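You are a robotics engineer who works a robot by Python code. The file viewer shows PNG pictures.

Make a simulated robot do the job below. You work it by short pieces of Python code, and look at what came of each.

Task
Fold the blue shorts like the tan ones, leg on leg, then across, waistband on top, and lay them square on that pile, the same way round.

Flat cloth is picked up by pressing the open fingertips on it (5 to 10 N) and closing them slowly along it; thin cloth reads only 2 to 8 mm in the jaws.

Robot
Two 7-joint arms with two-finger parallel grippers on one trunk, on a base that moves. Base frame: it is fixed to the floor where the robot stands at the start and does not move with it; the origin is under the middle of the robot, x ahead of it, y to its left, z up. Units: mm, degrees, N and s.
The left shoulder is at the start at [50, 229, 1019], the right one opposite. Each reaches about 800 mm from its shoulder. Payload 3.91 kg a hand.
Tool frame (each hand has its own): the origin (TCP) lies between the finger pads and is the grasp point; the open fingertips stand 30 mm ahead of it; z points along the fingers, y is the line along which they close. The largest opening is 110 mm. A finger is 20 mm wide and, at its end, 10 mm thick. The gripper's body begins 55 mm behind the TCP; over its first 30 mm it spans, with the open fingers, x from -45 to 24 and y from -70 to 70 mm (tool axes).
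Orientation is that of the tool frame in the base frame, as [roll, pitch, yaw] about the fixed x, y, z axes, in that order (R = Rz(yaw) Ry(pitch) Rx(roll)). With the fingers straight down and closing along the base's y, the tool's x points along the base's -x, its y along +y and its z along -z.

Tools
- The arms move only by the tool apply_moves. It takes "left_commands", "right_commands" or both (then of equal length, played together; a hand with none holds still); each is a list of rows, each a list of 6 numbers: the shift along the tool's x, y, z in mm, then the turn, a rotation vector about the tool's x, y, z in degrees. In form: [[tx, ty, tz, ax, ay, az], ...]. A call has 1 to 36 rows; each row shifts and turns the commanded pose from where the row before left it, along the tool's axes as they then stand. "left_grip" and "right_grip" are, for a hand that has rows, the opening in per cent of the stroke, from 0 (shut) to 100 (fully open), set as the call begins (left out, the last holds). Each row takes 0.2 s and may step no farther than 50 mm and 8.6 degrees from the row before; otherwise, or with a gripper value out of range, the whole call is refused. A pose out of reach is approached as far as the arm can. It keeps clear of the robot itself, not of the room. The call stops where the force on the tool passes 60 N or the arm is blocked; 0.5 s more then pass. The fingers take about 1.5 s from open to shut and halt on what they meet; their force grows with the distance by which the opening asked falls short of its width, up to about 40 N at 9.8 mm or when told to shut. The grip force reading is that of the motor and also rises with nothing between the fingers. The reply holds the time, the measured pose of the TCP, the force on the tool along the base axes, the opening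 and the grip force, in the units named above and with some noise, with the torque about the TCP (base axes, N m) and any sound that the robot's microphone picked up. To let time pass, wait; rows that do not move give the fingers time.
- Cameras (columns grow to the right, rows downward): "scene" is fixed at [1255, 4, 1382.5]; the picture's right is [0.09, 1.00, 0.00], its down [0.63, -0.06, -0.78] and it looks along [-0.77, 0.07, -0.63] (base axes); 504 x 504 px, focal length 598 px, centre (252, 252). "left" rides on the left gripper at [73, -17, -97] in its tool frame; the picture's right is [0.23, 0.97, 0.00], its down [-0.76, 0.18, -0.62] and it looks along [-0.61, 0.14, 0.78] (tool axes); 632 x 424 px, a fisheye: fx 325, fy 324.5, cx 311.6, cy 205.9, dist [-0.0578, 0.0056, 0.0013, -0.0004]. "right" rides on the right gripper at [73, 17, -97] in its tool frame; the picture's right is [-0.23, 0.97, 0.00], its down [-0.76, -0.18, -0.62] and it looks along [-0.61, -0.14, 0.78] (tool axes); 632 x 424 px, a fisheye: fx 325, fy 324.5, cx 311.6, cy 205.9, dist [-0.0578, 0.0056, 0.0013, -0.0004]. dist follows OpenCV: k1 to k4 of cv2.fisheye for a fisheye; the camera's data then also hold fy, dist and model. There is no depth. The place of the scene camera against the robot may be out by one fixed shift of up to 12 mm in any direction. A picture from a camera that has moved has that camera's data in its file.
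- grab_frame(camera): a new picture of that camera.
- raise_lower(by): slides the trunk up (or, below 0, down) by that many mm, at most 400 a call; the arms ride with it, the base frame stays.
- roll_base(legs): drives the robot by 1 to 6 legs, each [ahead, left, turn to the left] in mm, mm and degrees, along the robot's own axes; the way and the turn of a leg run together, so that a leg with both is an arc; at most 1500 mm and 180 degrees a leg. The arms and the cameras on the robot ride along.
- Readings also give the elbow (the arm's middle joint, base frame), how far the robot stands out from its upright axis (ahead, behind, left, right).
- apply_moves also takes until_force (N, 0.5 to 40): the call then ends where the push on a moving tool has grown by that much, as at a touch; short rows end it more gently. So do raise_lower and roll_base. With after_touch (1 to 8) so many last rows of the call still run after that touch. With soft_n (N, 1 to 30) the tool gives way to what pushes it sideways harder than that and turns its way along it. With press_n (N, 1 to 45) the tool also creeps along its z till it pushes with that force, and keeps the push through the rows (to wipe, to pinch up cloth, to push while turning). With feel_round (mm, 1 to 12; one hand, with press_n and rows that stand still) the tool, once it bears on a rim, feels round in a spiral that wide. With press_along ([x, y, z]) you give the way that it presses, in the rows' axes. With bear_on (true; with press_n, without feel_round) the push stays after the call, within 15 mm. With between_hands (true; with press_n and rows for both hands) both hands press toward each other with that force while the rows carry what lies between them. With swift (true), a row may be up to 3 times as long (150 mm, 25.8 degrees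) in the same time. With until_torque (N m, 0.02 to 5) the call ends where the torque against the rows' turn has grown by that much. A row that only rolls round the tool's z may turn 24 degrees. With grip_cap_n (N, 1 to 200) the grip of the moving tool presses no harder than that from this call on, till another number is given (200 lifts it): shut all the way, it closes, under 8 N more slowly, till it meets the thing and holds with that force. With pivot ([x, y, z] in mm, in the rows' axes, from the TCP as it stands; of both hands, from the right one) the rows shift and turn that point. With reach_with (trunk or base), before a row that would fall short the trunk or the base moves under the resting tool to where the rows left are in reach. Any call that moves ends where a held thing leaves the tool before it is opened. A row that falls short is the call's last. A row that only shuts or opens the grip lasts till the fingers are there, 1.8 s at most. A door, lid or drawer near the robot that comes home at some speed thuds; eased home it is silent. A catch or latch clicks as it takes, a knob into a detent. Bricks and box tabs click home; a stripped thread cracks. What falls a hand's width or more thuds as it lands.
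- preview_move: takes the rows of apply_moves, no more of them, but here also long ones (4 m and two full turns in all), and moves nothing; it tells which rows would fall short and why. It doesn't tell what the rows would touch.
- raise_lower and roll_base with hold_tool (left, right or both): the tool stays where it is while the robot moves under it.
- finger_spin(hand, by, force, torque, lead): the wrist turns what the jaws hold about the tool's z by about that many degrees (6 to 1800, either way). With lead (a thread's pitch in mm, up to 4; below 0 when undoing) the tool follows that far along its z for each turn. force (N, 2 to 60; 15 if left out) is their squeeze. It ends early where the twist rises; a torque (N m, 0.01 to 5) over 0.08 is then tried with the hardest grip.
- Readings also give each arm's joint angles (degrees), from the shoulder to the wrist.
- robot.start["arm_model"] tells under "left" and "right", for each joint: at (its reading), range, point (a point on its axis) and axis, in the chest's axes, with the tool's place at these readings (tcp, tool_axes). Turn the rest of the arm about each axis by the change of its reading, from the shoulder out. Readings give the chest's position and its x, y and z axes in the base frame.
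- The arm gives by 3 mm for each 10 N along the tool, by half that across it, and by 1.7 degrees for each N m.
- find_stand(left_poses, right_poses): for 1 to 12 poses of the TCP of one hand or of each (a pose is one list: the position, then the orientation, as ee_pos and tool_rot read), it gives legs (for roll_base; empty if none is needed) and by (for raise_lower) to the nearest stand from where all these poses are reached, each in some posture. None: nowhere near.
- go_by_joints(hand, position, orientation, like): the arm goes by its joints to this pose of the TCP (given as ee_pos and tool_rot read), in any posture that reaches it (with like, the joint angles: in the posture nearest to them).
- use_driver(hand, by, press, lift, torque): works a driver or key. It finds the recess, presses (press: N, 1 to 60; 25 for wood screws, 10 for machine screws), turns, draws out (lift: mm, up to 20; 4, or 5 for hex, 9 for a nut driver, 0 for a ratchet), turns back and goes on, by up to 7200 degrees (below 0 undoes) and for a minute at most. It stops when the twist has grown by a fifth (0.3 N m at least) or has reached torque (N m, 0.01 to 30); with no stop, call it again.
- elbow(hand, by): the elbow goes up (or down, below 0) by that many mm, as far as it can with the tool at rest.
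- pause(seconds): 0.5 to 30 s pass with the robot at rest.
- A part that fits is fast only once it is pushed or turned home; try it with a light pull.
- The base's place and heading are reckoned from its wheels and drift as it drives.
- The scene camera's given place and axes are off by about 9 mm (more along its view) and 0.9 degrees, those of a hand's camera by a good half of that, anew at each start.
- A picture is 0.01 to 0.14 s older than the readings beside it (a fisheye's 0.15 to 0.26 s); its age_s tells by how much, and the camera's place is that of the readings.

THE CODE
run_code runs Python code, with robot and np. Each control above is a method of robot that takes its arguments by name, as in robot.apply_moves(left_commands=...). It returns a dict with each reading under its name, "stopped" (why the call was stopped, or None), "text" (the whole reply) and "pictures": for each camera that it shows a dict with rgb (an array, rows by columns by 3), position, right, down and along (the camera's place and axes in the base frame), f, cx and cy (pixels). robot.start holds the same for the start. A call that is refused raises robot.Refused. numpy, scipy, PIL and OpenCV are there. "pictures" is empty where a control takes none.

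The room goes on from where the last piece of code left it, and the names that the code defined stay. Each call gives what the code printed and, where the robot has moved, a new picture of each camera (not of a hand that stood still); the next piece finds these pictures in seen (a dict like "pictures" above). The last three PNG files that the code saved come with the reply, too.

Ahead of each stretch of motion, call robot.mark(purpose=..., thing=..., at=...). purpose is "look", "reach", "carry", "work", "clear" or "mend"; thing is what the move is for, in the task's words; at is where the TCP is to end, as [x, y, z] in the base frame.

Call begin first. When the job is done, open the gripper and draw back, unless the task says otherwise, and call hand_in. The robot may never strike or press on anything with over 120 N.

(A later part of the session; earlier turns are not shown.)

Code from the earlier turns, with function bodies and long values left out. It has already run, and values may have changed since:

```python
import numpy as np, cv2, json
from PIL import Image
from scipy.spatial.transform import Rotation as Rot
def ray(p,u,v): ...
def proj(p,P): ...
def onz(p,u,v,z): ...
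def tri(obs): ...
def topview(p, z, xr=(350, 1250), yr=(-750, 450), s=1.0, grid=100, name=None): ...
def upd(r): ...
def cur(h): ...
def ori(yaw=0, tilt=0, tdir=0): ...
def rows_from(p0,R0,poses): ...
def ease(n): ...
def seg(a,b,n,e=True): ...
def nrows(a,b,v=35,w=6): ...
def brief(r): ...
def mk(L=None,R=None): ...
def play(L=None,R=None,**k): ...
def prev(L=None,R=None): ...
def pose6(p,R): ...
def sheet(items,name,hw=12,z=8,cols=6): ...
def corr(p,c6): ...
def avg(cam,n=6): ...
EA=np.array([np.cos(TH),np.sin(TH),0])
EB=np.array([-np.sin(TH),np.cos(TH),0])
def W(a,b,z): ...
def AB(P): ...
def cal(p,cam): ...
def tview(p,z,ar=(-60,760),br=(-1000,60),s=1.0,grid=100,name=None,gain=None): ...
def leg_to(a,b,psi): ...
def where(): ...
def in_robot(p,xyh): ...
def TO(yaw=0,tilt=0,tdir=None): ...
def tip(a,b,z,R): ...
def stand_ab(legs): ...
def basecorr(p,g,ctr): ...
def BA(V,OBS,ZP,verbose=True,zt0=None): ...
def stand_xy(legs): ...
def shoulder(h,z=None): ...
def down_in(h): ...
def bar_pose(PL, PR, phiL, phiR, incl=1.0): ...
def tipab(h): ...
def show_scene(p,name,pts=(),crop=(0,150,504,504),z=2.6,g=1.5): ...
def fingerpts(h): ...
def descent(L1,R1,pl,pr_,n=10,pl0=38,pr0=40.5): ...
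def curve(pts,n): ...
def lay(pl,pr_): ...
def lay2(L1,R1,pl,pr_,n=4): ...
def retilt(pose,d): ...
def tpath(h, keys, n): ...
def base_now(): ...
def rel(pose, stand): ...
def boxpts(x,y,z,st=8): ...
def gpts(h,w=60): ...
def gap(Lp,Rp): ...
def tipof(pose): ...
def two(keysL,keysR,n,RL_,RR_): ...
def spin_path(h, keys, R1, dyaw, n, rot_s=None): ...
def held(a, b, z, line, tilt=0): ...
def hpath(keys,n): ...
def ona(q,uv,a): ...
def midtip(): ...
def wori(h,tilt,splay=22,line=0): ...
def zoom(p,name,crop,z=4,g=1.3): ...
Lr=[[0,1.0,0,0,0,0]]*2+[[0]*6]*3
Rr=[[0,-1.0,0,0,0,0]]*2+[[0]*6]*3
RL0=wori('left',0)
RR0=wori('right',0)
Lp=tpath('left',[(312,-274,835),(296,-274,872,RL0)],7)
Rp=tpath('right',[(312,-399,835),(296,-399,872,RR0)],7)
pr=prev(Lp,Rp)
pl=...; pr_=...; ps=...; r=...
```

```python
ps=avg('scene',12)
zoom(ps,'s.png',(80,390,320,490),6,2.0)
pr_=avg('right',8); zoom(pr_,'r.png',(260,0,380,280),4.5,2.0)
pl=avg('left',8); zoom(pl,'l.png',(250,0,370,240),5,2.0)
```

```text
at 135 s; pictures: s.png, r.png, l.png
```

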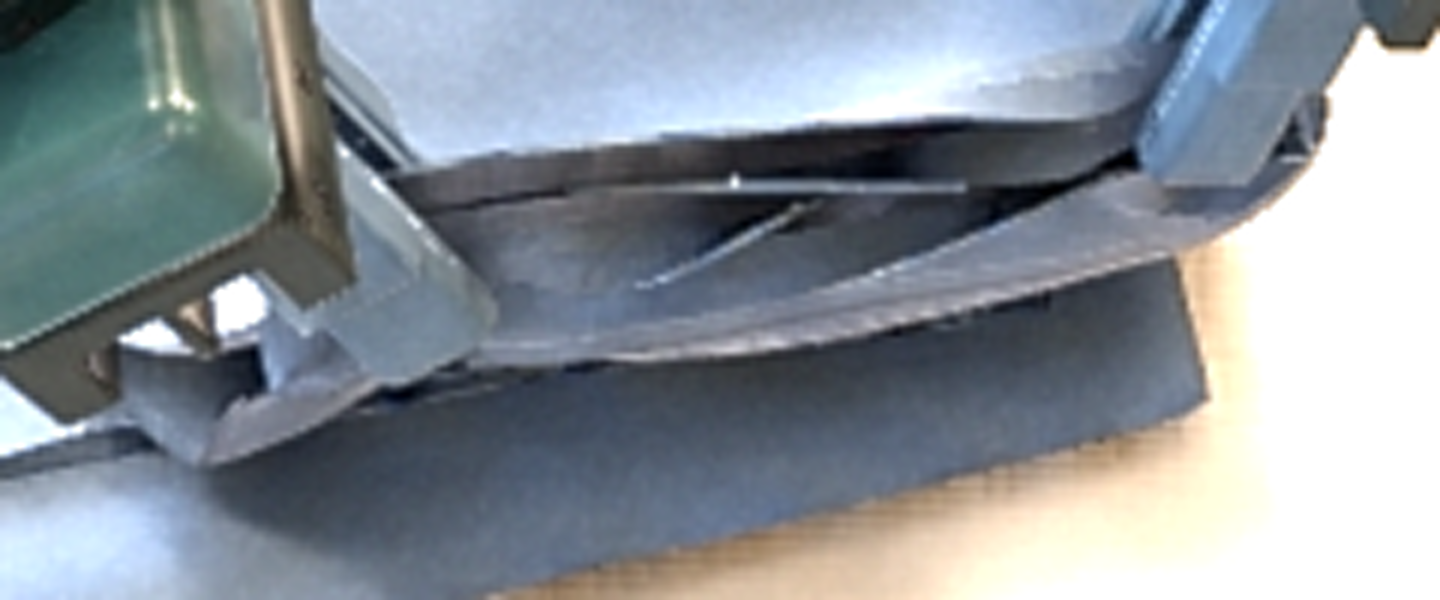

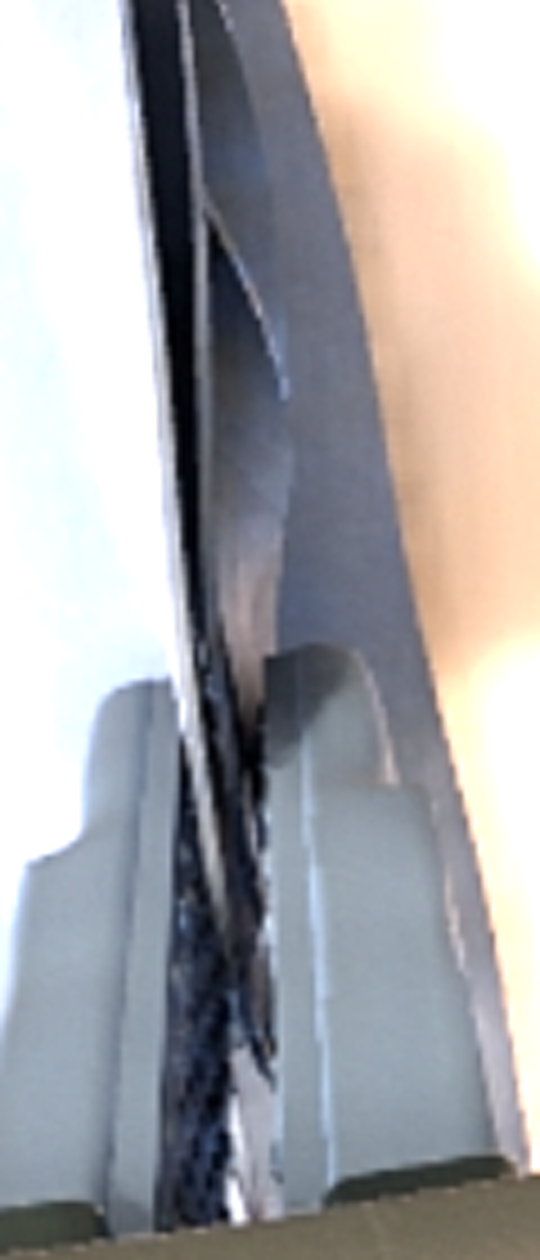

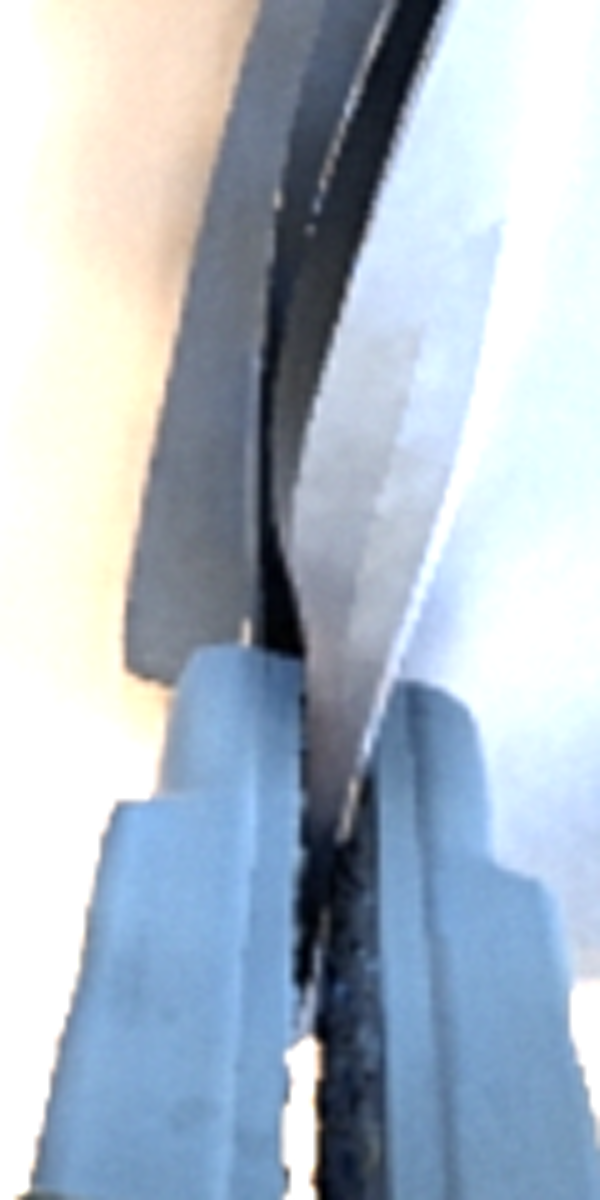

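```python
am=robot.start['arm_model']; print(am['left'] if not isinstance(am['left'],dict) else {k:v for k,v in am['left'].items()})
where()
def kpath(keys,n,bl,br):
    # keys (a,z,tilt,db) -> poses of both hands
    from scipy.interpolate import PchipInterpolator
    K=np.array(keys,float); d=np.r_[0,np.cumsum(np.linalg.norm(np.diff(K[:,:2],axis=0),axis=1))]
    f=PchipInterpolator(d/d[-1],K,axis=0); Q=f(ease(n))
    return [tip(q[0],bl+q[3],q[1],wori('left',q[2])) for q in Q],[tip(q[0],br+q[3],q[1],wori('right',q[2])) for q in Q]
for tl in (20,30,40):
    Lp,Rp=kpath([(296,866,0,0),(225,955,3,0),(185,1050,10,0),(195,1180,tl*0.7,0),(215,1290,tl,0)],20,-273.5,-400)
    print(tl); pr=prev(Lp,Rp)
```

```text
{'at': [142.4, 46.31, -122.36, 92.37, -56.06, 97.18, -141.95], 'range': [[-66.0, 170.0], [-23.0, 147.0], [-147.0, 147.0], [2.0, 144.0], [-164.0, 164.0], [-115.0, 115.0], [-172.0, 172.0]], 'point': [[50.0, 164.6, 0.0], [50.0, 229.0, 0.0], [89.2, 296.2, 50.9], [196.6, 441.5, 172.8], [280.4, 396.6, 196.8], [439.2, 271.6, 224.3], [439.7, 271.3, 169.3]], 'axis': [[0.0, -1.0, 0.0], [-0.7923, 0.0, 0.6101], [-0.4214, -0.7231, -0.5473], [0.4332, 0.3697, -0.822], [-0.7786, 0.6129, -0.1346], [0.6185, 0.7858, 0.0001], [-0.0078, 0.006, 1.0]], 'slides': [False, False, False, False, False, False, False], 'tcp': [440.7, 270.4, 34.3], 'tool_axes': [[-1.0, 0.0027, -0.0078], [0.0027, 1.0, -0.0059], [0.0078, -0.006, -1.0]]}
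base a,b,psi [-228.1 -388.2] 0.2 chest z 1115.4 stands out [580.0, 300.0, 460.0, 390.0]
  left tip [ 295.6 -272.9  866.8] joints [93.7, 36.3, -103.7, 83.9, -68.7, 64.1, -48.9]
  right tip [ 296.2 -400.2  866.1] joints [84.4, 22.9, -89.6, 79.0, -82.1, 69.7, -36.3]
20
every row is in reach
30
every row is in reach
40
every row is in reach
at 135 s; pictures: scene
```

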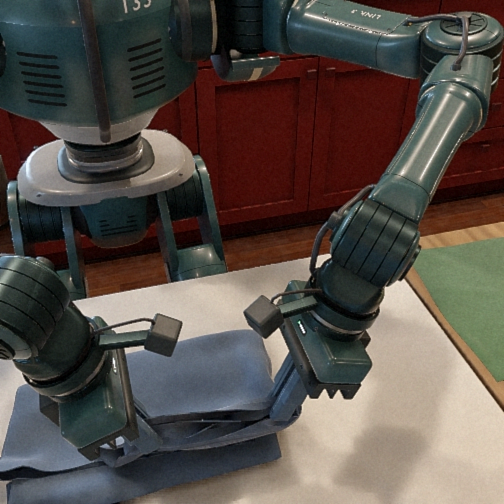

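```python
def prevrel(Lp,Rp,stand):
    return prev([rel(p,stand) for p in Lp],[rel(p,stand) for p in Rp])
for sa,sb in ((-150,-710),(-165,-710),(-165,-650)):
    L0,R0=kpath([(296+sa+228,1050,10,0),(300+sa+228,1200,20,0),(480,1290,35,0)],4,-646,-773)
    L1,R1=kpath([(480,1290,35,0),(478,1255,35,0),(275,1060,12,0)],6,-646,-773)
    L2,R2=kpath([(275,1060,12,0),(400,970,12,0),(505,840,12,0)],6,-646,-773)
    L3,R3=kpath([(505,840,12,0),(560,840,25,0)],3,-646,-773)
    print(sa,sb); pr=prevrel(L0+L1+L2+L3,R0+R1+R2+R3,(sa,sb,0))
```

```text
-150 -710
every row is in reach
-165 -710
every row is in reach
-165 -650
every row is in reach
at 135 s; pictures: scene
```

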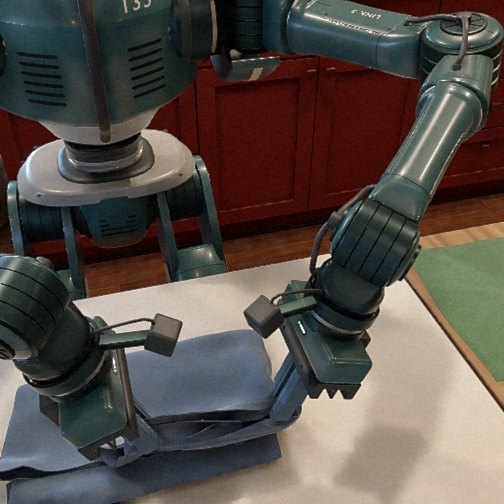

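```python
robot.mark(purpose='carry',thing='blue shorts',at=W(205,-336,1320).tolist())
t=midtip() if False else (tipab('left')+tipab('right'))/2
Lp,Rp=kpath([(t[0],t[2],0,0),(228,955,3,0),(188,1050,10,0),(200,1180,19,0),(220,1295,27,0)],24,-273.3,-400)
pr=prev(Lp,Rp); print(min(gap(Lp,Rp)))
if 'every row' in pr['text']:
    r=play(Lp,Rp)
    where()
    pl=avg('left',2); pr_=avg('right',2); ps=avg('scene',4)
    zoom(ps,'s.png',(0,0,504,504),2.2,1.6)
```

```text
every row is in reach
37
t 140.4 stopped None
  left [768.3, 61.4, 1318.4] [-151.1, -19.5, -89.0] F [0.4, -0.1, -0.9] w 4.3 g 35.5 elb [509.0, 295.0, 1301.1]
  right [799.5, -83.8, 1319.9] [151.4, -19.5, 111.5] F [0.4, 0.2, -1.5] w 6.5 g 33.8 elb [707.1, -410.0, 1298.8]
base a,b,psi [-228.2 -388.2] 0.2 chest z 1115.0 stands out [470.0, 300.0, 470.0, 400.0]
  left tip [ 217.5 -274.  1293.6] joints [136.2, 38.1, -84.5, 86.3, -61.9, 90.4, -36.5]
  right tip [ 219.5 -400.1 1295.1] joints [127.4, 21.6, -70.9, 80.1, -73.4, 94.5, -25.7]
at 141 s; pictures: scene, right, left, s.png
```

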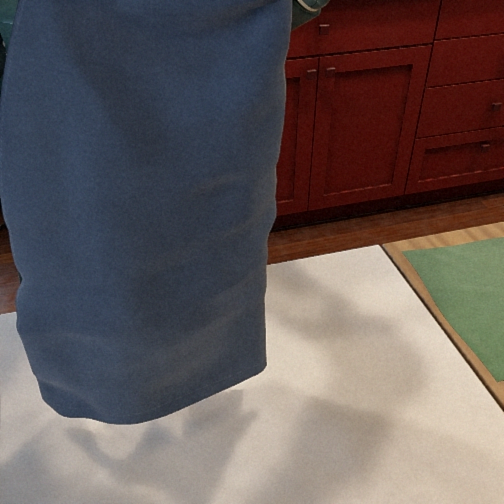

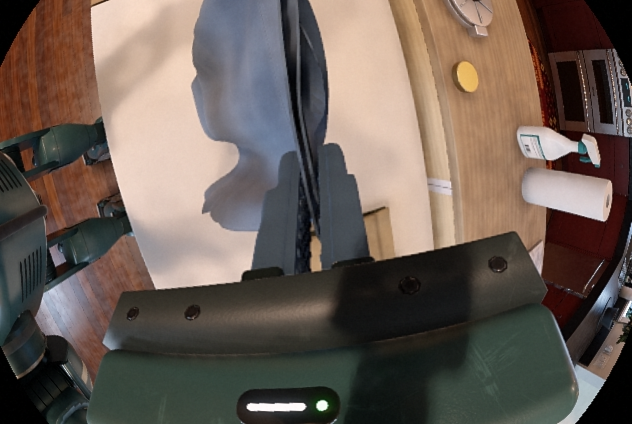

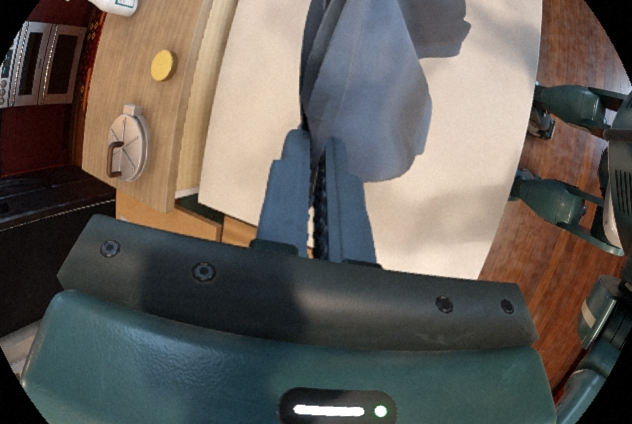

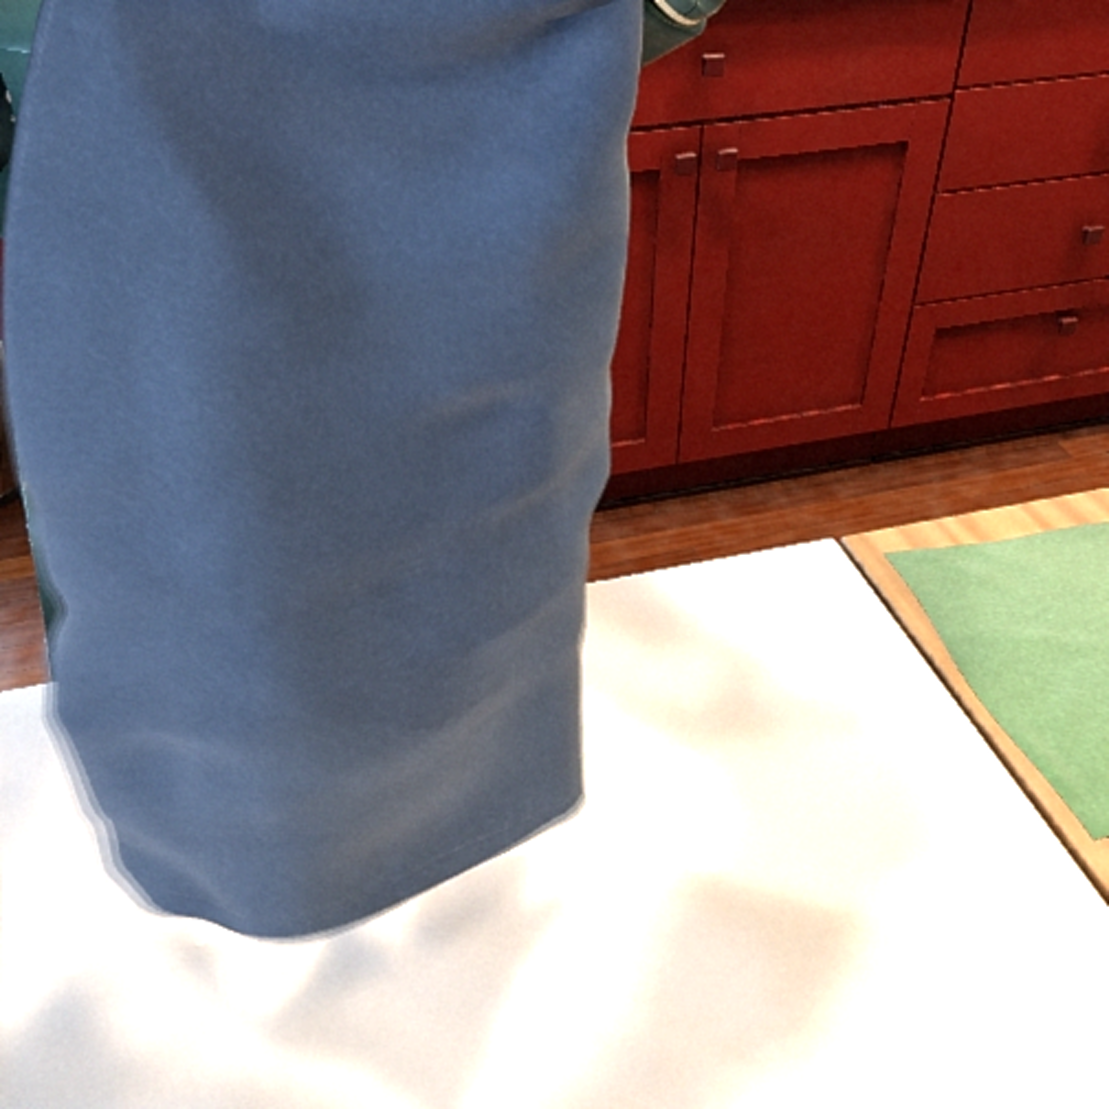

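```python
import time
time.sleep(1.5)
pl=avg('left',4); pr_=avg('right',4); ps=avg('scene',6)
HP=dict(l=pl,r=pr_,s=ps)
zoom(ps,'s.png',(0,200,330,504),3.6,2.0)
zoom(pl,'l.png',(260,0,500,220),4.5,1.6); zoom(pr_,'r.png',(160,0,400,260),4.2,1.6)
```

```text
at 144 s; pictures: s.png, l.png, r.png
```

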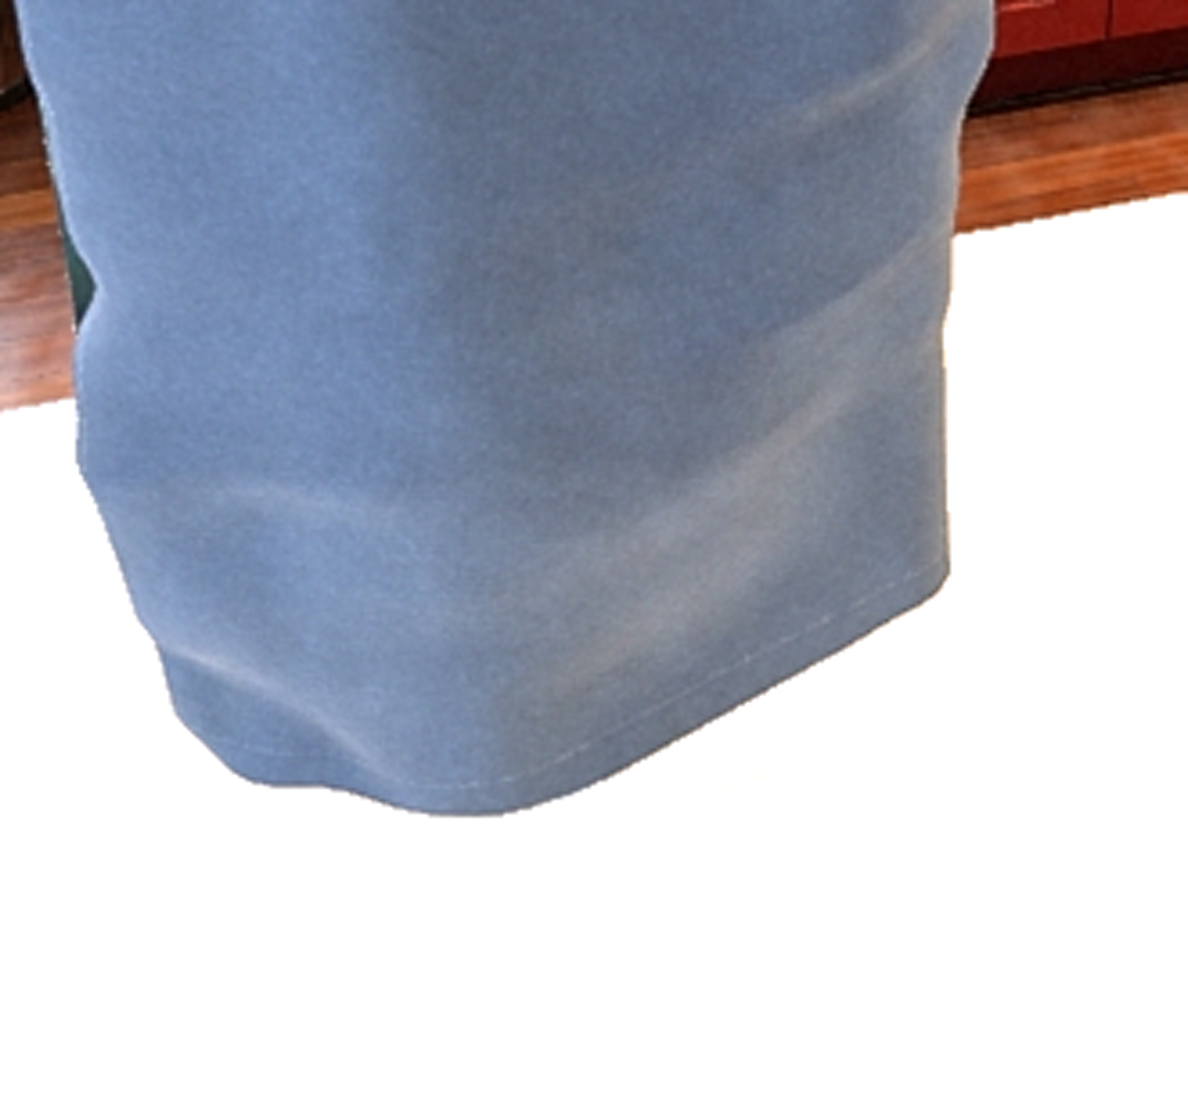

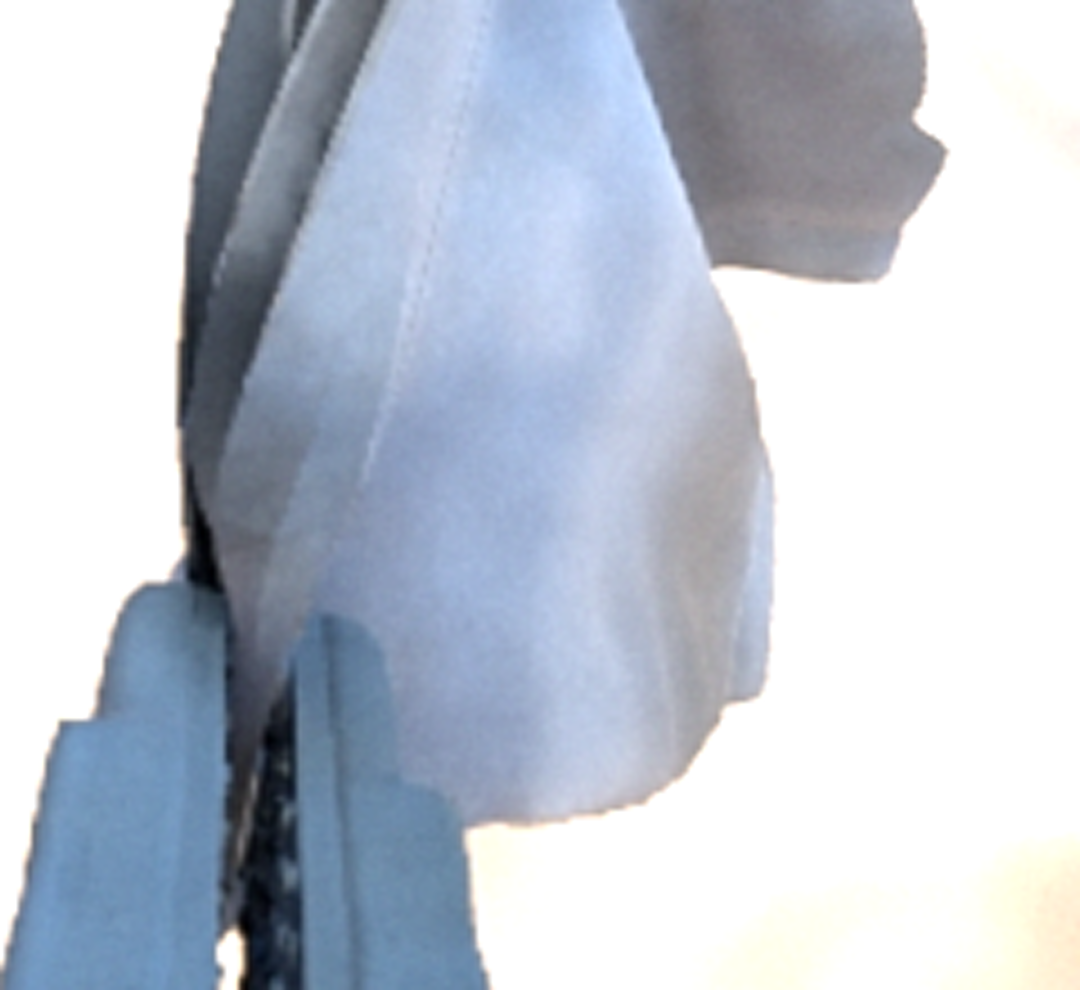

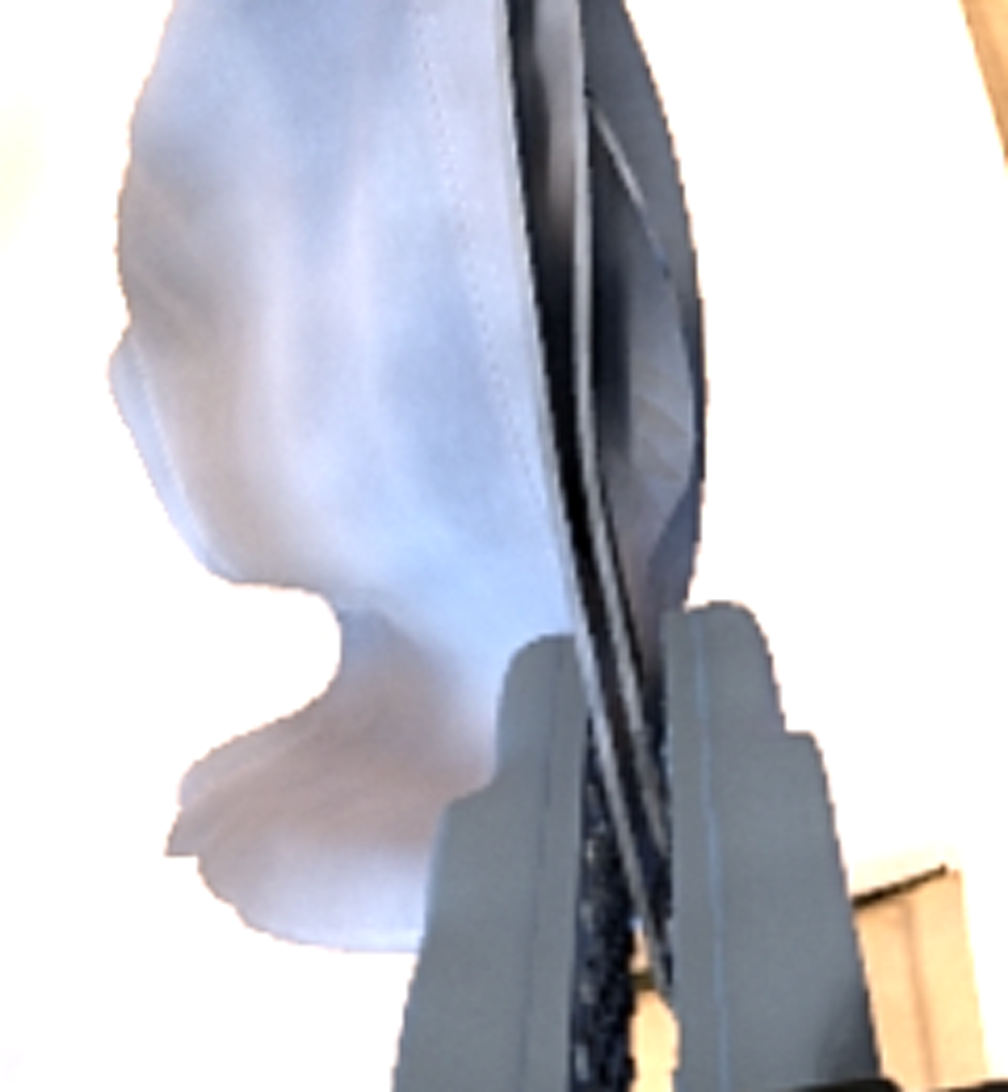

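```python
ql,qr,qs=cal(pl,'l'),cal(pr_,'r'),cal(ps,'s')
Lz=lambda x,y:(ql,260+(x+.5)/4.5-.5,(y+.5)/4.5-.5)
Rz_=lambda x,y:(qr,160+(x+.5)/4.2-.5,(y+.5)/4.2-.5)
Sz=lambda x,y:(qs,(x+.5)/3.6-.5,200+(y+.5)/3.6-.5)
def T(*o):
    X,e=tri(o); return AB(X).round(),e
print('corner',T(Lz(885,278),Rz_(178,800)),T(Lz(885,278),Rz_(178,800),Sz(178,715)))
print('kink',T(Lz(945,152),Rz_(167,853)),T(Lz(945,152),Rz_(167,853),Sz(78,465)))
print('inner corner',T(Lz(762,695),Sz(945,580)))
for z in (830,845,860,875):
    print(z,'scene hem',[AB(onz(*Sz(*uv),z))[:2].round().tolist() for uv in [(945,580),(750,700),(600,783),(470,815),(330,787),(250,780),(178,715)]])
    print(z,'right hem',[AB(onz(*Rz_(*uv),z))[:2].round().tolist() for uv in [(110,370),(170,510),(230,583),(320,595),(342,650),(290,705),(178,800)]])
    print(z,'left hem',[AB(onz(*Lz(*uv),z))[:2].round().tolist() for uv in [(762,695),(772,520),(760,440),(712,268),(885,278)]])
for a in (200,220,240):
    print(a,'left edge',[ona(qs,uv,a).tolist() for uv in [(292,2),(286,60),(279,160),(276,215),(267,250),(265,300),(264,365)]])
```

```text
corner (array([ 161., -453.,  848.]), [2.4, 2.4]) (array([ 161., -481.,  790.]), [11.7, 19.6, 30.8])
kink (array([ 153., -443., 1038.]), [2.9, 2.9]) (array([ 150., -493.,  904.]), [5.7, 27.3, 25.3])
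inner corner (array([ 174., -261.,  799.]), [10.4, 10.4])
830 scene hem [[202.0, -259.0], [233.0, -332.0], [250.0, -383.0], [251.0, -422.0], [230.0, -462.0], [221.0, -485.0], [190.0, -505.0]]
830 right hem [[179.0, -261.0], [192.0, -331.0], [211.0, -370.0], [249.0, -385.0], [252.0, -412.0], [223.0, -430.0], [163.0, -456.0]]
830 left hem [[171.0, -272.0], [184.0, -342.0], [196.0, -374.0], [230.0, -442.0], [158.0, -458.0]]
845 scene hem [[214.0, -263.0], [244.0, -334.0], [262.0, -384.0], [262.0, -422.0], [241.0, -460.0], [232.0, -482.0], [202.0, -502.0]]
845 right hem [[178.0, -264.0], [191.0, -332.0], [209.0, -370.0], [247.0, -385.0], [250.0, -411.0], [222.0, -428.0], [163.0, -454.0]]
845 left hem [[171.0, -272.0], [184.0, -341.0], [195.0, -372.0], [229.0, -438.0], [159.0, -454.0]]
860 scene hem [[227.0, -267.0], [256.0, -336.0], [273.0, -384.0], [273.0, -421.0], [253.0, -459.0], [244.0, -480.0], [215.0, -500.0]]
860 right hem [[178.0, -267.0], [191.0, -333.0], [208.0, -370.0], [244.0, -385.0], [248.0, -410.0], [221.0, -427.0], [163.0, -452.0]]
860 left hem [[170.0, -273.0], [183.0, -340.0], [195.0, -369.0], [227.0, -434.0], [159.0, -449.0]]
875 scene hem [[239.0, -271.0], [267.0, -338.0], [284.0, -385.0], [284.0, -421.0], [265.0, -457.0], [256.0, -478.0], [228.0, -497.0]]
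875 right hem [[178.0, -269.0], [190.0, -334.0], [207.0, -370.0], [242.0, -385.0], [246.0, -410.0], [219.0, -426.0], [163.0, -450.0]]
875 left hem [[170.0, -273.0], [183.0, -338.0], [194.0, -367.0], [226.0, -430.0], [159.0, -445.0]]
200 left edge [[200.0, -242.0, 1240.0], [200.0, -245.0, 1195.0], [200.0, -247.0, 1101.0], [200.0, -248.0, 1040.0], [200.0, -256.0, 997.0], [200.0, -257.0, 927.0], [200.0, -256.0, 819.0]]
220 left edge [[220.0, -249.0, 1247.0], [220.0, -252.0, 1203.0], [220.0, -254.0, 1113.0], [220.0, -255.0, 1054.0], [220.0, -263.0, 1014.0], [220.0, -264.0, 947.0], [220.0, -262.0, 844.0]]
240 left edge [[240.0, -257.0, 1253.0], [240.0, -259.0, 1211.0], [240.0, -261.0, 1126.0], [240.0, -262.0, 1069.0], [240.0, -270.0, 1031.0], [240.0, -270.0, 967.0], [240.0, -269.0, 868.0]]
at 144 s; pictures: none, as the robot has not moved
```

```python
import os
print(os.cpu_count())
for m in ('numba','jax','torch','cffi'):
    try:
        __import__(m); print(m,'ok')
    except Exception as e: print(m,'no')
```

```text
2
numba no
jax no
torch no
cffi no
at 144 s; pictures: none, as the robot has not moved
```

```python
def pair(a,b,z,tilt,roll=0,yaw=0,half=63.2,toe=0):
    # both hands: middle of the tips (a,b,z), finger tilt, roll (right hand lower), yaw of the line, toe (outer ends to the far side)
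    G=Rot.from_euler('z',yaw,degrees=True)*Rot.from_rotvec(EA*np.radians(roll))
    out=[]
    for h,s in(('left',1),('right',-1)):
        R=G*Rot.from_euler('z',-s*toe,degrees=True)*wori(h,tilt)
        P=W(a,b,z)+G.apply(EB*s*half)
        out.append((P-R.apply([0,0,30]),R))
    return out
def ppath(keys,n,e=True):
    from scipy.interpolate import PchipInterpolator
    K=np.array(keys,float); dd=np.linalg.norm(np.diff(K[:,:3],axis=0),axis=1)+2*np.linalg.norm(np.diff(K[:,3:6],axis=0),axis=1)
    d=np.r_[0,np.cumsum(dd)]; Q=PchipInterpolator(d/d[-1],K,axis=0)(ease(n) if e else np.arange(1,n+1)/n)
    P=[pair(*q) for q in Q]; return [p[0] for p in P],[p[1] for p in P]
x=pair(220,-337,1310,15,10); print([AB(p+R.apply([0,0,30])).round(1) for p,R in x])
for dz,tl,aa in ((0,25,520),(0,30,520),(160,10,520),(160,15,520),(160,20,520),(160,20,560),(160,30,580)):
    Lp,Rp=ppath([(300,-710,1310-dz,tl,10,0),(aa,-720,1310-dz,tl,10,-10)],4)
    print(dz,tl,aa,end=': '); prevrel(Lp,Rp,(-150,-720,0))
```

```text
[array([ 220. , -274.8, 1321. ]), array([ 220. , -399.2, 1299. ])]
0 25 520: left hand would fall short: row 3, 4 (row 3: the arm is stretched; short by 57.0 mm and 3.0 degrees; no clear posture reaches the last pose from here; it does with the base 100.0 mm ahead and 0.0 to the left and the trunk moved by 150.0; with reach_with the robot looks for a place from which the rows are in reach)
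right hand would fall short: row 4 (row 4: the arm is stretched; short by 11.0 mm and 0.0 degrees; the last pose is in reach with the trunk moved by 150.0 mm; with reach_with the robot looks for a place from which the rows are in reach)
0 30 520: left hand would fall short: row 3, 4 (row 3: the arm is stretched; short by 35.0 mm and 1.0 degrees; the last pose is in reach with the trunk moved by 150.0 mm; with reach_with the robot looks for a place from which the rows are in reach)
160 10 520: left hand would fall short: row 3, 4 (row 3: the arm is stretched; short by 15.0 mm and 1.0 degrees; no clear posture reaches the last pose from here; it does with the base 100.0 mm ahead and 0.0 to the left and the trunk moved by 150.0; with reach_with the robot looks for a place from which the rows are in reach)
160 15 520: left hand would fall short: row 4 (row 4: the arm is stretched; short by 42.0 mm and 2.0 degrees; the last pose is in reach with the trunk moved by 150.0 mm; with reach_with the robot looks for a place from which the rows are in reach)
160 20 520: left hand would fall short: row 4 (row 4: the arm is stretched; short by 23.0 mm and 1.0 degrees; the last pose is in reach with the trunk moved by 100.0 mm; with reach_with the robot looks for a place from which the rows are in reach)
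160 20 560: left hand would fall short: row 3, 4 (row 3: the arm is stretched; short by 8.0 mm and 0.0 degrees; no clear posture reaches the last pose from here; it does with the base 100.0 mm ahead and 0.0 to the left and the trunk moved by 150.0; with reach_with the robot looks for a place from which the rows are in reach)
160 30 580: left hand would fall short: row 4 (row 4: the arm is stretched; short by 44.0 mm and 1.0 degrees; no clear posture reaches the last pose from here; it does with the base 100.0 mm ahead and 0.0 to the left; it does with the tool turned by [-5.0, -29.0, 5.0] degrees about the base axes; with reach_with the robot looks for a place from which the rows are in reach)
at 144 s; pictures: scene
```

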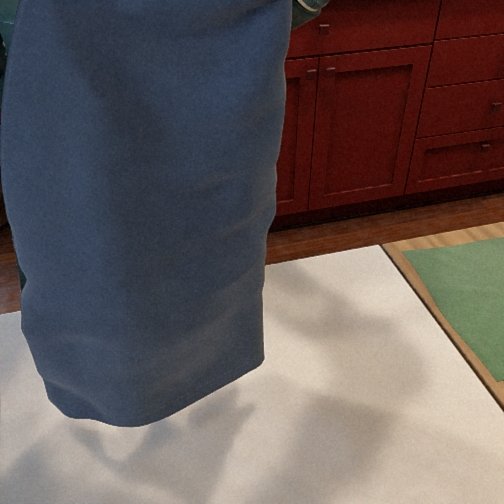

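```python
import scipy.sparse as sp
from scipy.spatial import Delaunay
class Sheet:
    def __init__(s,Lg=22,h=17,mu=0.7,eps=0.006):
        ys=np.linspace(0,482,int(482/(h*0.87))+1); P=[]; s.rows=[]
        s.xl=lambda y:np.interp(y,[0,300,482],[0,0,27]); s.xr=lambda y:np.interp(y,[0,120,265,482],[188,250,295,308])
        for j,y in enumerate(ys):
            n=int(round((s.xr(y)-s.xl(y))/h))
            t=np.linspace(0,1,n+1) if j%2==0 else np.r_[0,(np.arange(1,n-1)+.5)/n,1]
            if j%2==1: t=np.r_[0,np.linspace(.62/n,1-.62/n,n),1]
            s.rows.append(np.arange(len(P),len(P)+len(t)))
            P+=[(s.xl(y)+(s.xr(y)-s.xl(y))*q,y) for q in t]
        U=np.array(P)/1000; T=Delaunay(U).simplices
        def ar(T):
            u=U[T[:,1]]-U[T[:,0]]; v=U[T[:,2]]-U[T[:,0]]; return .5*np.abs(u[:,0]*v[:,1]-u[:,1]*v[:,0])
        T=T[ar(T)>0.15*(h/1000)**2*.43]
        ln=np.max([np.linalg.norm(U[T[:,i]]-U[T[:,(i+1)%3]],axis=1) for i in range(3)],0); T=T[ln<2.2*h/1000]
        A=ar(T); m=np.zeros(len(U)); np.add.at(m,T.ravel(),np.repeat(A/3,3))
        E={}
        for k,t in enumerate(T):
            for i in range(3): E.setdefault(tuple(sorted((t[i],t[(i+1)%3]))),[]).append((t[(i+2)%3],A[k]))
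        ed=np.array(list(E)); s.L0=np.linalg.norm(U[ed[:,0]]-U[ed[:,1]],axis=1)
        s.D=sp.csr_matrix((np.tile([1.,-1.],len(ed)),(np.repeat(np.arange(len(ed)),2),ed.ravel())),shape=(len(ed),len(U))); s.DT=s.D.T.tocsr()
        def cot(a,b): return a@b/abs(a[0]*b[1]-a[1]*b[0])
        Q=np.zeros((len(U),len(U))); B=9.81*(Lg/1000)**3
        for (i,j),o in E.items():
            if len(o)==2:
                k,l=o[0][0],o[1][0]; e0=U[j]-U[i]; e1=U[k]-U[i]; e2=U[l]-U[i]; e3=U[k]-U[j]; e4=U[l]-U[j]
                c01,c02,c03,c04=cot(e0,e1),cot(e0,e2),cot(-e0,e3),cot(-e0,e4)
                K=np.array([c03+c04,c01+c02,-c01-c03,-c02-c04]); Q[np.ix_([i,j,k,l],[i,j,k,l])]+=B/(o[0][1]+o[1][1])*np.outer(K,K)
        s.Q=sp.csr_matrix(Q); s.k=9.81*0.45/eps; s.U=U; s.T=T; s.m=m[:,None]; s.mu=mu
        deg=np.bincount(ed.ravel()); s.dt=min(4e-4,1.3/np.sqrt((s.k*deg*1.2+np.abs(Q).sum(1))/m).max())
        s.cl=[np.where((abs(U[:,0]*1000-x)<13)&(U[:,1]*1000>12)&(U[:,1]*1000<47))[0] for x in (29,156)]
        s.ground=lambda a,b:np.full(len(a),0.5)
    def clamp(s,key):
        a,b,z,tilt,roll,yaw=key[:6]; half=key[6] if len(key)>6 else 63.5; toe=key[7] if len(key)>7 else 0
        G=Rot.from_euler('z',yaw,degrees=True)*Rot.from_euler('x',roll,degrees=True); out=[]
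        for idx,x,sg in zip(s.cl,(29,156),(1,-1)):
            R=G*Rot.from_euler('z',-sg*toe,degrees=True)*Rot.from_euler('y',-tilt,degrees=True)
            loc=np.c_[np.zeros(len(idx)),x-s.U[idx,0]*1000,45-s.U[idx,1]*1000]
            out.append(np.array([a,b,z])+G.apply([0,sg*half,0])+R.apply(loc))
        return np.vstack(out)/1000
    def init(s,key,curl=0):
        U=s.U*1000; s.X=np.c_[key[0]+curl*((U[:,0]-130)/150)**2*U[:,1]/482,key[1]+92.5-U[:,0],key[2]+45-U[:,1]]/1000; s.V=np.zeros_like(s.X); s.key=np.array(list(key)+[63.5,0][len(key)-6:],float)
        s.key[3:6]=0; s.key[7]=0
    def go(s,keys,T,damp=2.0,rest=0.):
        from scipy.interpolate import PchipInterpolator
        K=np.array([s.key]+[list(k)+[63.5,0][len(k)-6:] for k in keys],float)
        d=np.r_[0,np.cumsum(1e-3+np.linalg.norm(np.diff(K[:,:3],axis=0),axis=1)+2*np.linalg.norm(np.diff(K[:,3:],axis=0),axis=1))]
        f=PchipInterpolator(d/d[-1],K,axis=0); idx=np.concatenate(s.cl); X,V,dt=s.X,s.V,s.dt
        nb=40; N=int((T+rest)/dt/nb); c0=s.clamp(K[0]); g=np.array([0,0,-9.81])
        for i in range(N):
            t=min(1,(i+1)*nb*dt/T); c1=s.clamp(f(.5*t+.25*(1-np.cos(np.pi*t)))); gz=s.ground(X[:,0]*1000,X[:,1]*1000)
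            for j in range(nb):
                e=s.D@X; l=np.sqrt((e*e).sum(1)); dv=(s.D@V*e).sum(1)/l
                F=-(s.DT@(e*((s.k*(l-s.L0)+s.k*dt*0.25*dv)/l)[:,None]))-s.Q@(X+V*dt*8)
                V+=dt*(F/s.m+g-damp*V)
                c=np.where(X[:,2]+dt*V[:,2]<gz)[0]
                if len(c):
                    vn=np.minimum((gz[c]-X[c,2])/dt,0.05); imp=np.maximum(vn-V[c,2],0); V[c,2]+=imp
                    sp_=np.hypot(V[c,0],V[c,1])+1e-9; V[c,:2]*=np.maximum(0,1-s.mu*imp/sp_)[:,None]
                V[idx]=(c0+(c1-c0)*(j+1)/nb-X[idx])/dt
                X+=dt*V
            c0=c1
        s.key=K[-1]
    def hem(s,step=2): 
        r=s.rows[-1]; return (s.X[np.r_[r[:-1:step],r[-1]]]*1000).round().astype(int).tolist()
    def draw(s,c=None,sc=0.7):
        X=s.X*1000; c=X.mean(0) if c is None else c; ims=[]
        n=np.cross(X[s.T[:,1]]-X[s.T[:,0]],X[s.T[:,2]]-X[s.T[:,0]]); n/=np.linalg.norm(n,axis=1)[:,None]
        for (u,v,w) in(((0,-1,0),(-1,0,0),(0,0,1)),((1,0,0),(0,0,-1),(0,-1,0))):
            im=np.full((380,300,3),255,np.uint8); P=np.c_[(X-c)@u*sc+150,(X-c)@v*sc+190]; dep=(X@w)[s.T].mean(1)
            for k in np.argsort(dep):
                sh=0.35+0.65*abs(n[k]@np.array([.3,.4,.86])); col=(int(90*sh),int(140*sh),int(240*sh)) if n[k]@w>0 else (int(240*sh),int(140*sh),int(90*sh))
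                cv2.fillConvexPoly(im,(P[s.T[k]]*16).astype(np.int32),col,cv2.LINE_AA,4)
            cv2.polylines(im,[P[s.rows[-1]].astype(np.int32)],False,(0,160,0),2)
            ims.append(im)
        return np.vstack(ims)
t0=time.time(); ims=[]
for Lg in (16,24,32):
    S=Sheet(Lg=Lg); k=(218,-337,1295,27,0,0); S.init(k,-30); S.go([k],0.4,damp=6,rest=1.6)
    print(Lg,len(S.U),S.dt,S.hem(),time.time()-t0); ims.append(S.draw())
Image.fromarray(np.hstack(ims)).save('sim.png')
```

```text
16 565 0.00017978349148332204 [[215, -271, 857], [217, -304, 857], [225, -336, 857], [240, -366, 857], [258, -394, 858], [269, -424, 858], [256, -453, 856], [225, -457, 849], [195, -445, 840], [181, -438, 836]] 2.744220018386841
24 565 0.00017923906528951436 [[216, -270, 857], [226, -302, 857], [239, -332, 857], [253, -362, 858], [265, -393, 858], [264, -425, 857], [243, -451, 854], [213, -463, 849], [181, -469, 844], [165, -471, 841]] 5.235048055648804
32 565 0.00017819290872538412 [[221, -267, 857], [227, -299, 857], [234, -331, 857], [239, -364, 856], [239, -397, 856], [234, -430, 855], [223, -461, 854], [208, -490, 853], [192, -519, 852], [184, -534, 851]] 7.7266857624053955
at 144 s; pictures: sim.png
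```

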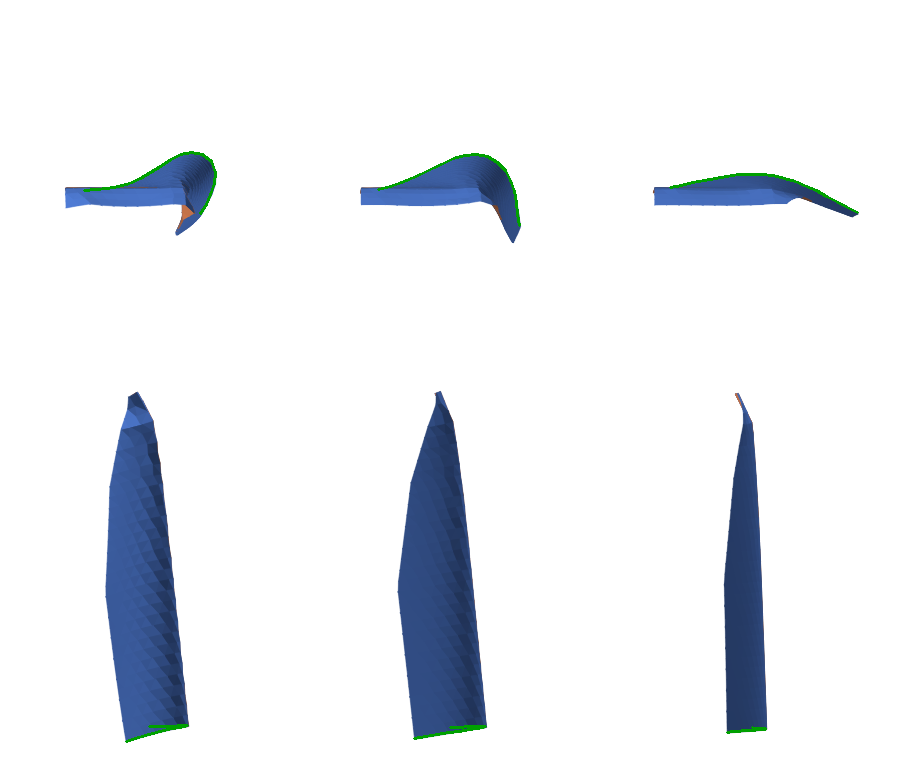

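```python
import copy
S0=Sheet(Lg=22); k0=(218,-337,1295,27,0,0); S0.init(k0,-30); S0.go([k0],0.4,damp=6,rest=1.6)
ims=[]
for tilt,roll,half,toe in ((35,5,63.5,0),(35,10,63.5,0),(35,14,63.5,0),(15,10,63.5,0),(35,10,62,20),(35,0,62,25)):
    S=copy.deepcopy(S0); S.go([(218,-337,1295,tilt,roll,0,half,toe)],0.8,damp=5,rest=1.5)
    print(tilt,roll,toe,S.hem(3)); ims.append(S.draw(sc=0.6)[:,40:260])
Image.fromarray(np.hstack(ims)).save('sim.png')
```

```text
35 5 0 [[212, -233, 864], [218, -282, 860], [232, -329, 856], [248, -376, 852], [245, -424, 846], [214, -461, 839], [188, -482, 834]]
35 10 0 [[217, -197, 874], [218, -245, 866], [219, -294, 857], [220, -343, 848], [220, -392, 840], [218, -441, 831], [216, -473, 825]]
35 14 0 [[204, -172, 884], [214, -219, 872], [222, -267, 861], [223, -315, 849], [221, -363, 837], [219, -411, 825], [218, -443, 818]]
15 10 0 [[216, -196, 875], [217, -245, 866], [219, -294, 857], [221, -343, 848], [222, -391, 840], [218, -440, 831], [214, -472, 825]]
35 10 20 [[234, -202, 874], [221, -249, 865], [210, -296, 857], [206, -345, 848], [213, -393, 840], [226, -440, 832], [236, -472, 826]]
35 0 25 [[198, -267, 858], [205, -316, 857], [234, -356, 858], [267, -393, 858], [265, -440, 855], [224, -465, 846], [193, -475, 840]]
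at 144 s; pictures: sim.png
```

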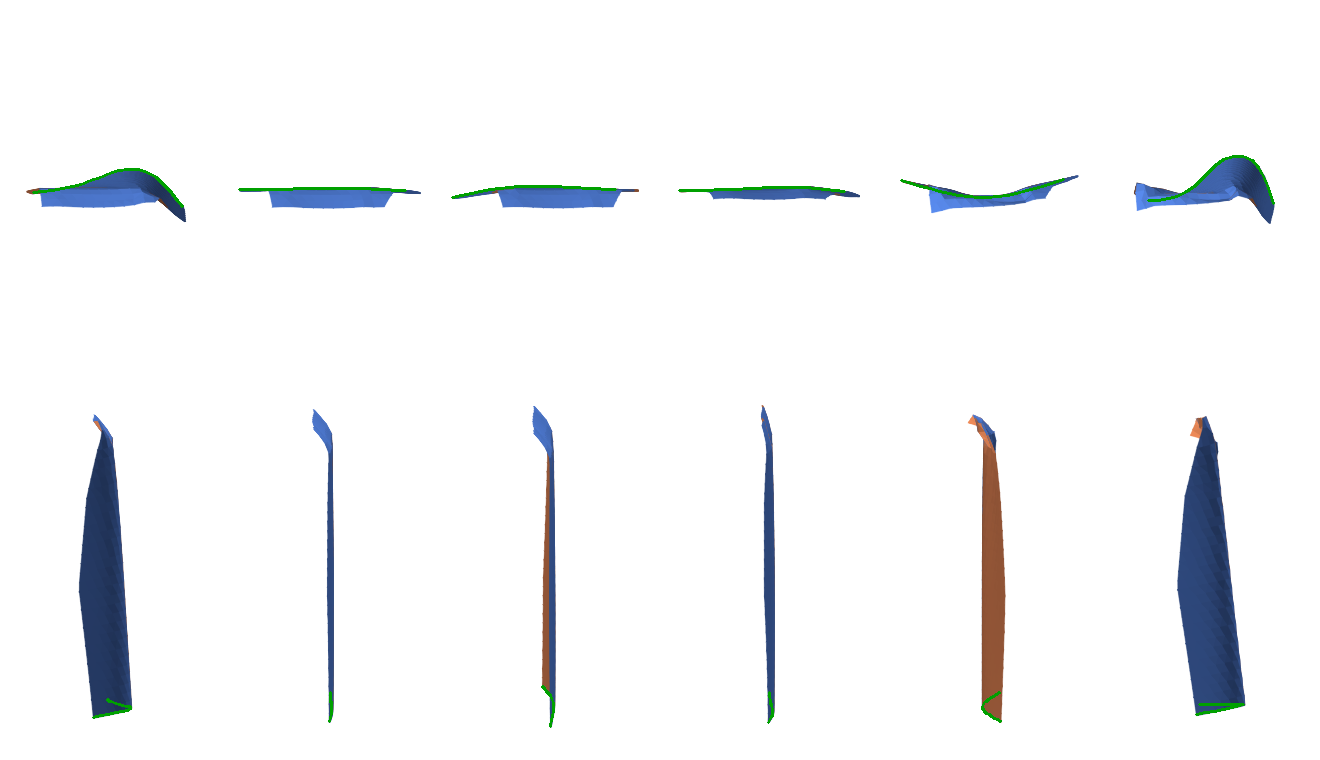

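```python
robot.mark(purpose='carry',thing='blue shorts',at=W(215,-337,1355).tolist())
t=(tipab('left')+tipab('right'))/2
Lp,Rp=ppath([(t[0],t[1],t[2],27,0,0,63.1,0),(228,-352,1330,32,10,0,63.0,4)],8)
pr=prev(Lp,Rp); print(min(gap(Lp,Rp)))
if 'every row' in pr['text']:
    r=play(Lp,Rp)
    where()
```

```text
every row is in reach
37
t 145.8 stopped None
  left [781.4, 43.6, 1367.0] [-148.8, -8.7, -93.8] F [0.3, -0.3, -1.2] w 4.3 g 35.7 elb [521.0, 243.0, 1338.9]
  right [810.4, -101.0, 1340.0] [142.9, -28.1, 118.6] F [0.4, 0.4, -1.0] w 6.5 g 33.5 elb [712.0, -444.9, 1279.0]
base a,b,psi [-228.2 -388.2] 0.2 chest z 1115.7 stands out [480.0, 300.0, 410.0, 430.0]
  left tip [ 228.1 -290.6 1341.6] joints [141.3, 26.7, -86.2, 71.6, -64.6, 97.7, -48.3]
  right tip [ 228.2 -414.2 1318.9] joints [123.9, 28.6, -66.3, 84.7, -74.3, 86.2, -28.6]
at 146 s; pictures: scene, right, left
```

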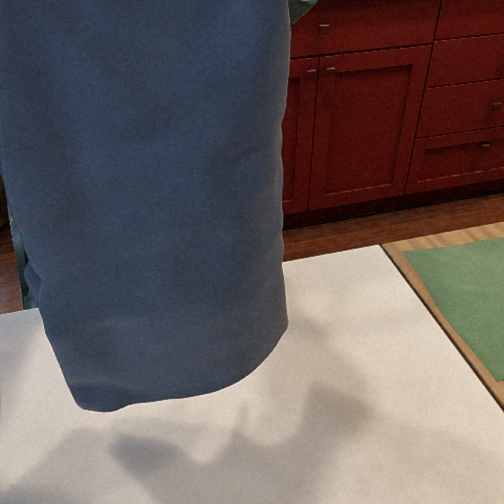

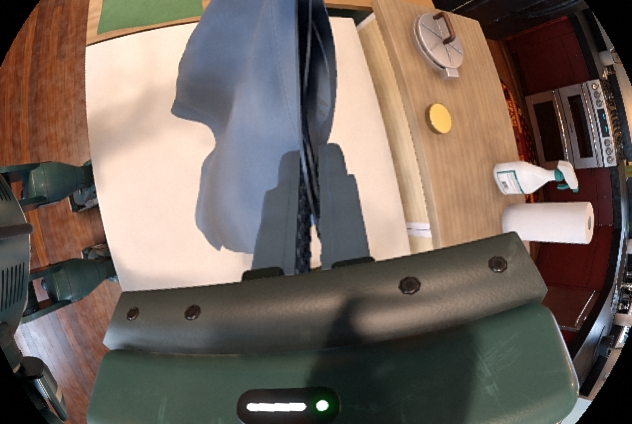

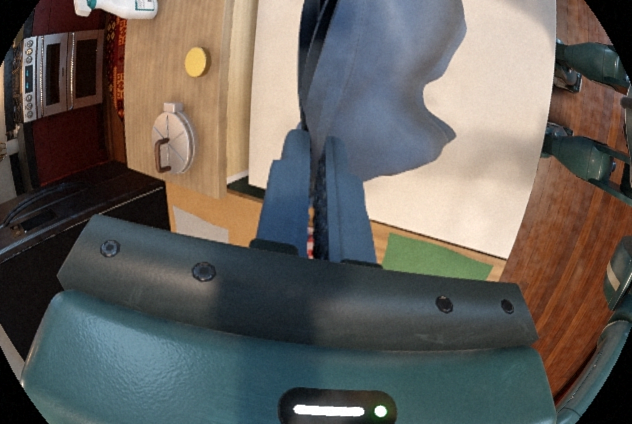

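```python
time.sleep(1.0)
pl=avg('left',3); pr_=avg('right',3); ps=avg('scene',4)
zoom(ps,'s.png',(0,0,400,504),2.2,1.8)
zoom(pl,'l.png',(200,0,520,260),3.2,1.4); zoom(pr_,'r.png',(120,0,440,280),3.2,1.4)
```

```text
at 148 s; pictures: s.png, l.png, r.png
```

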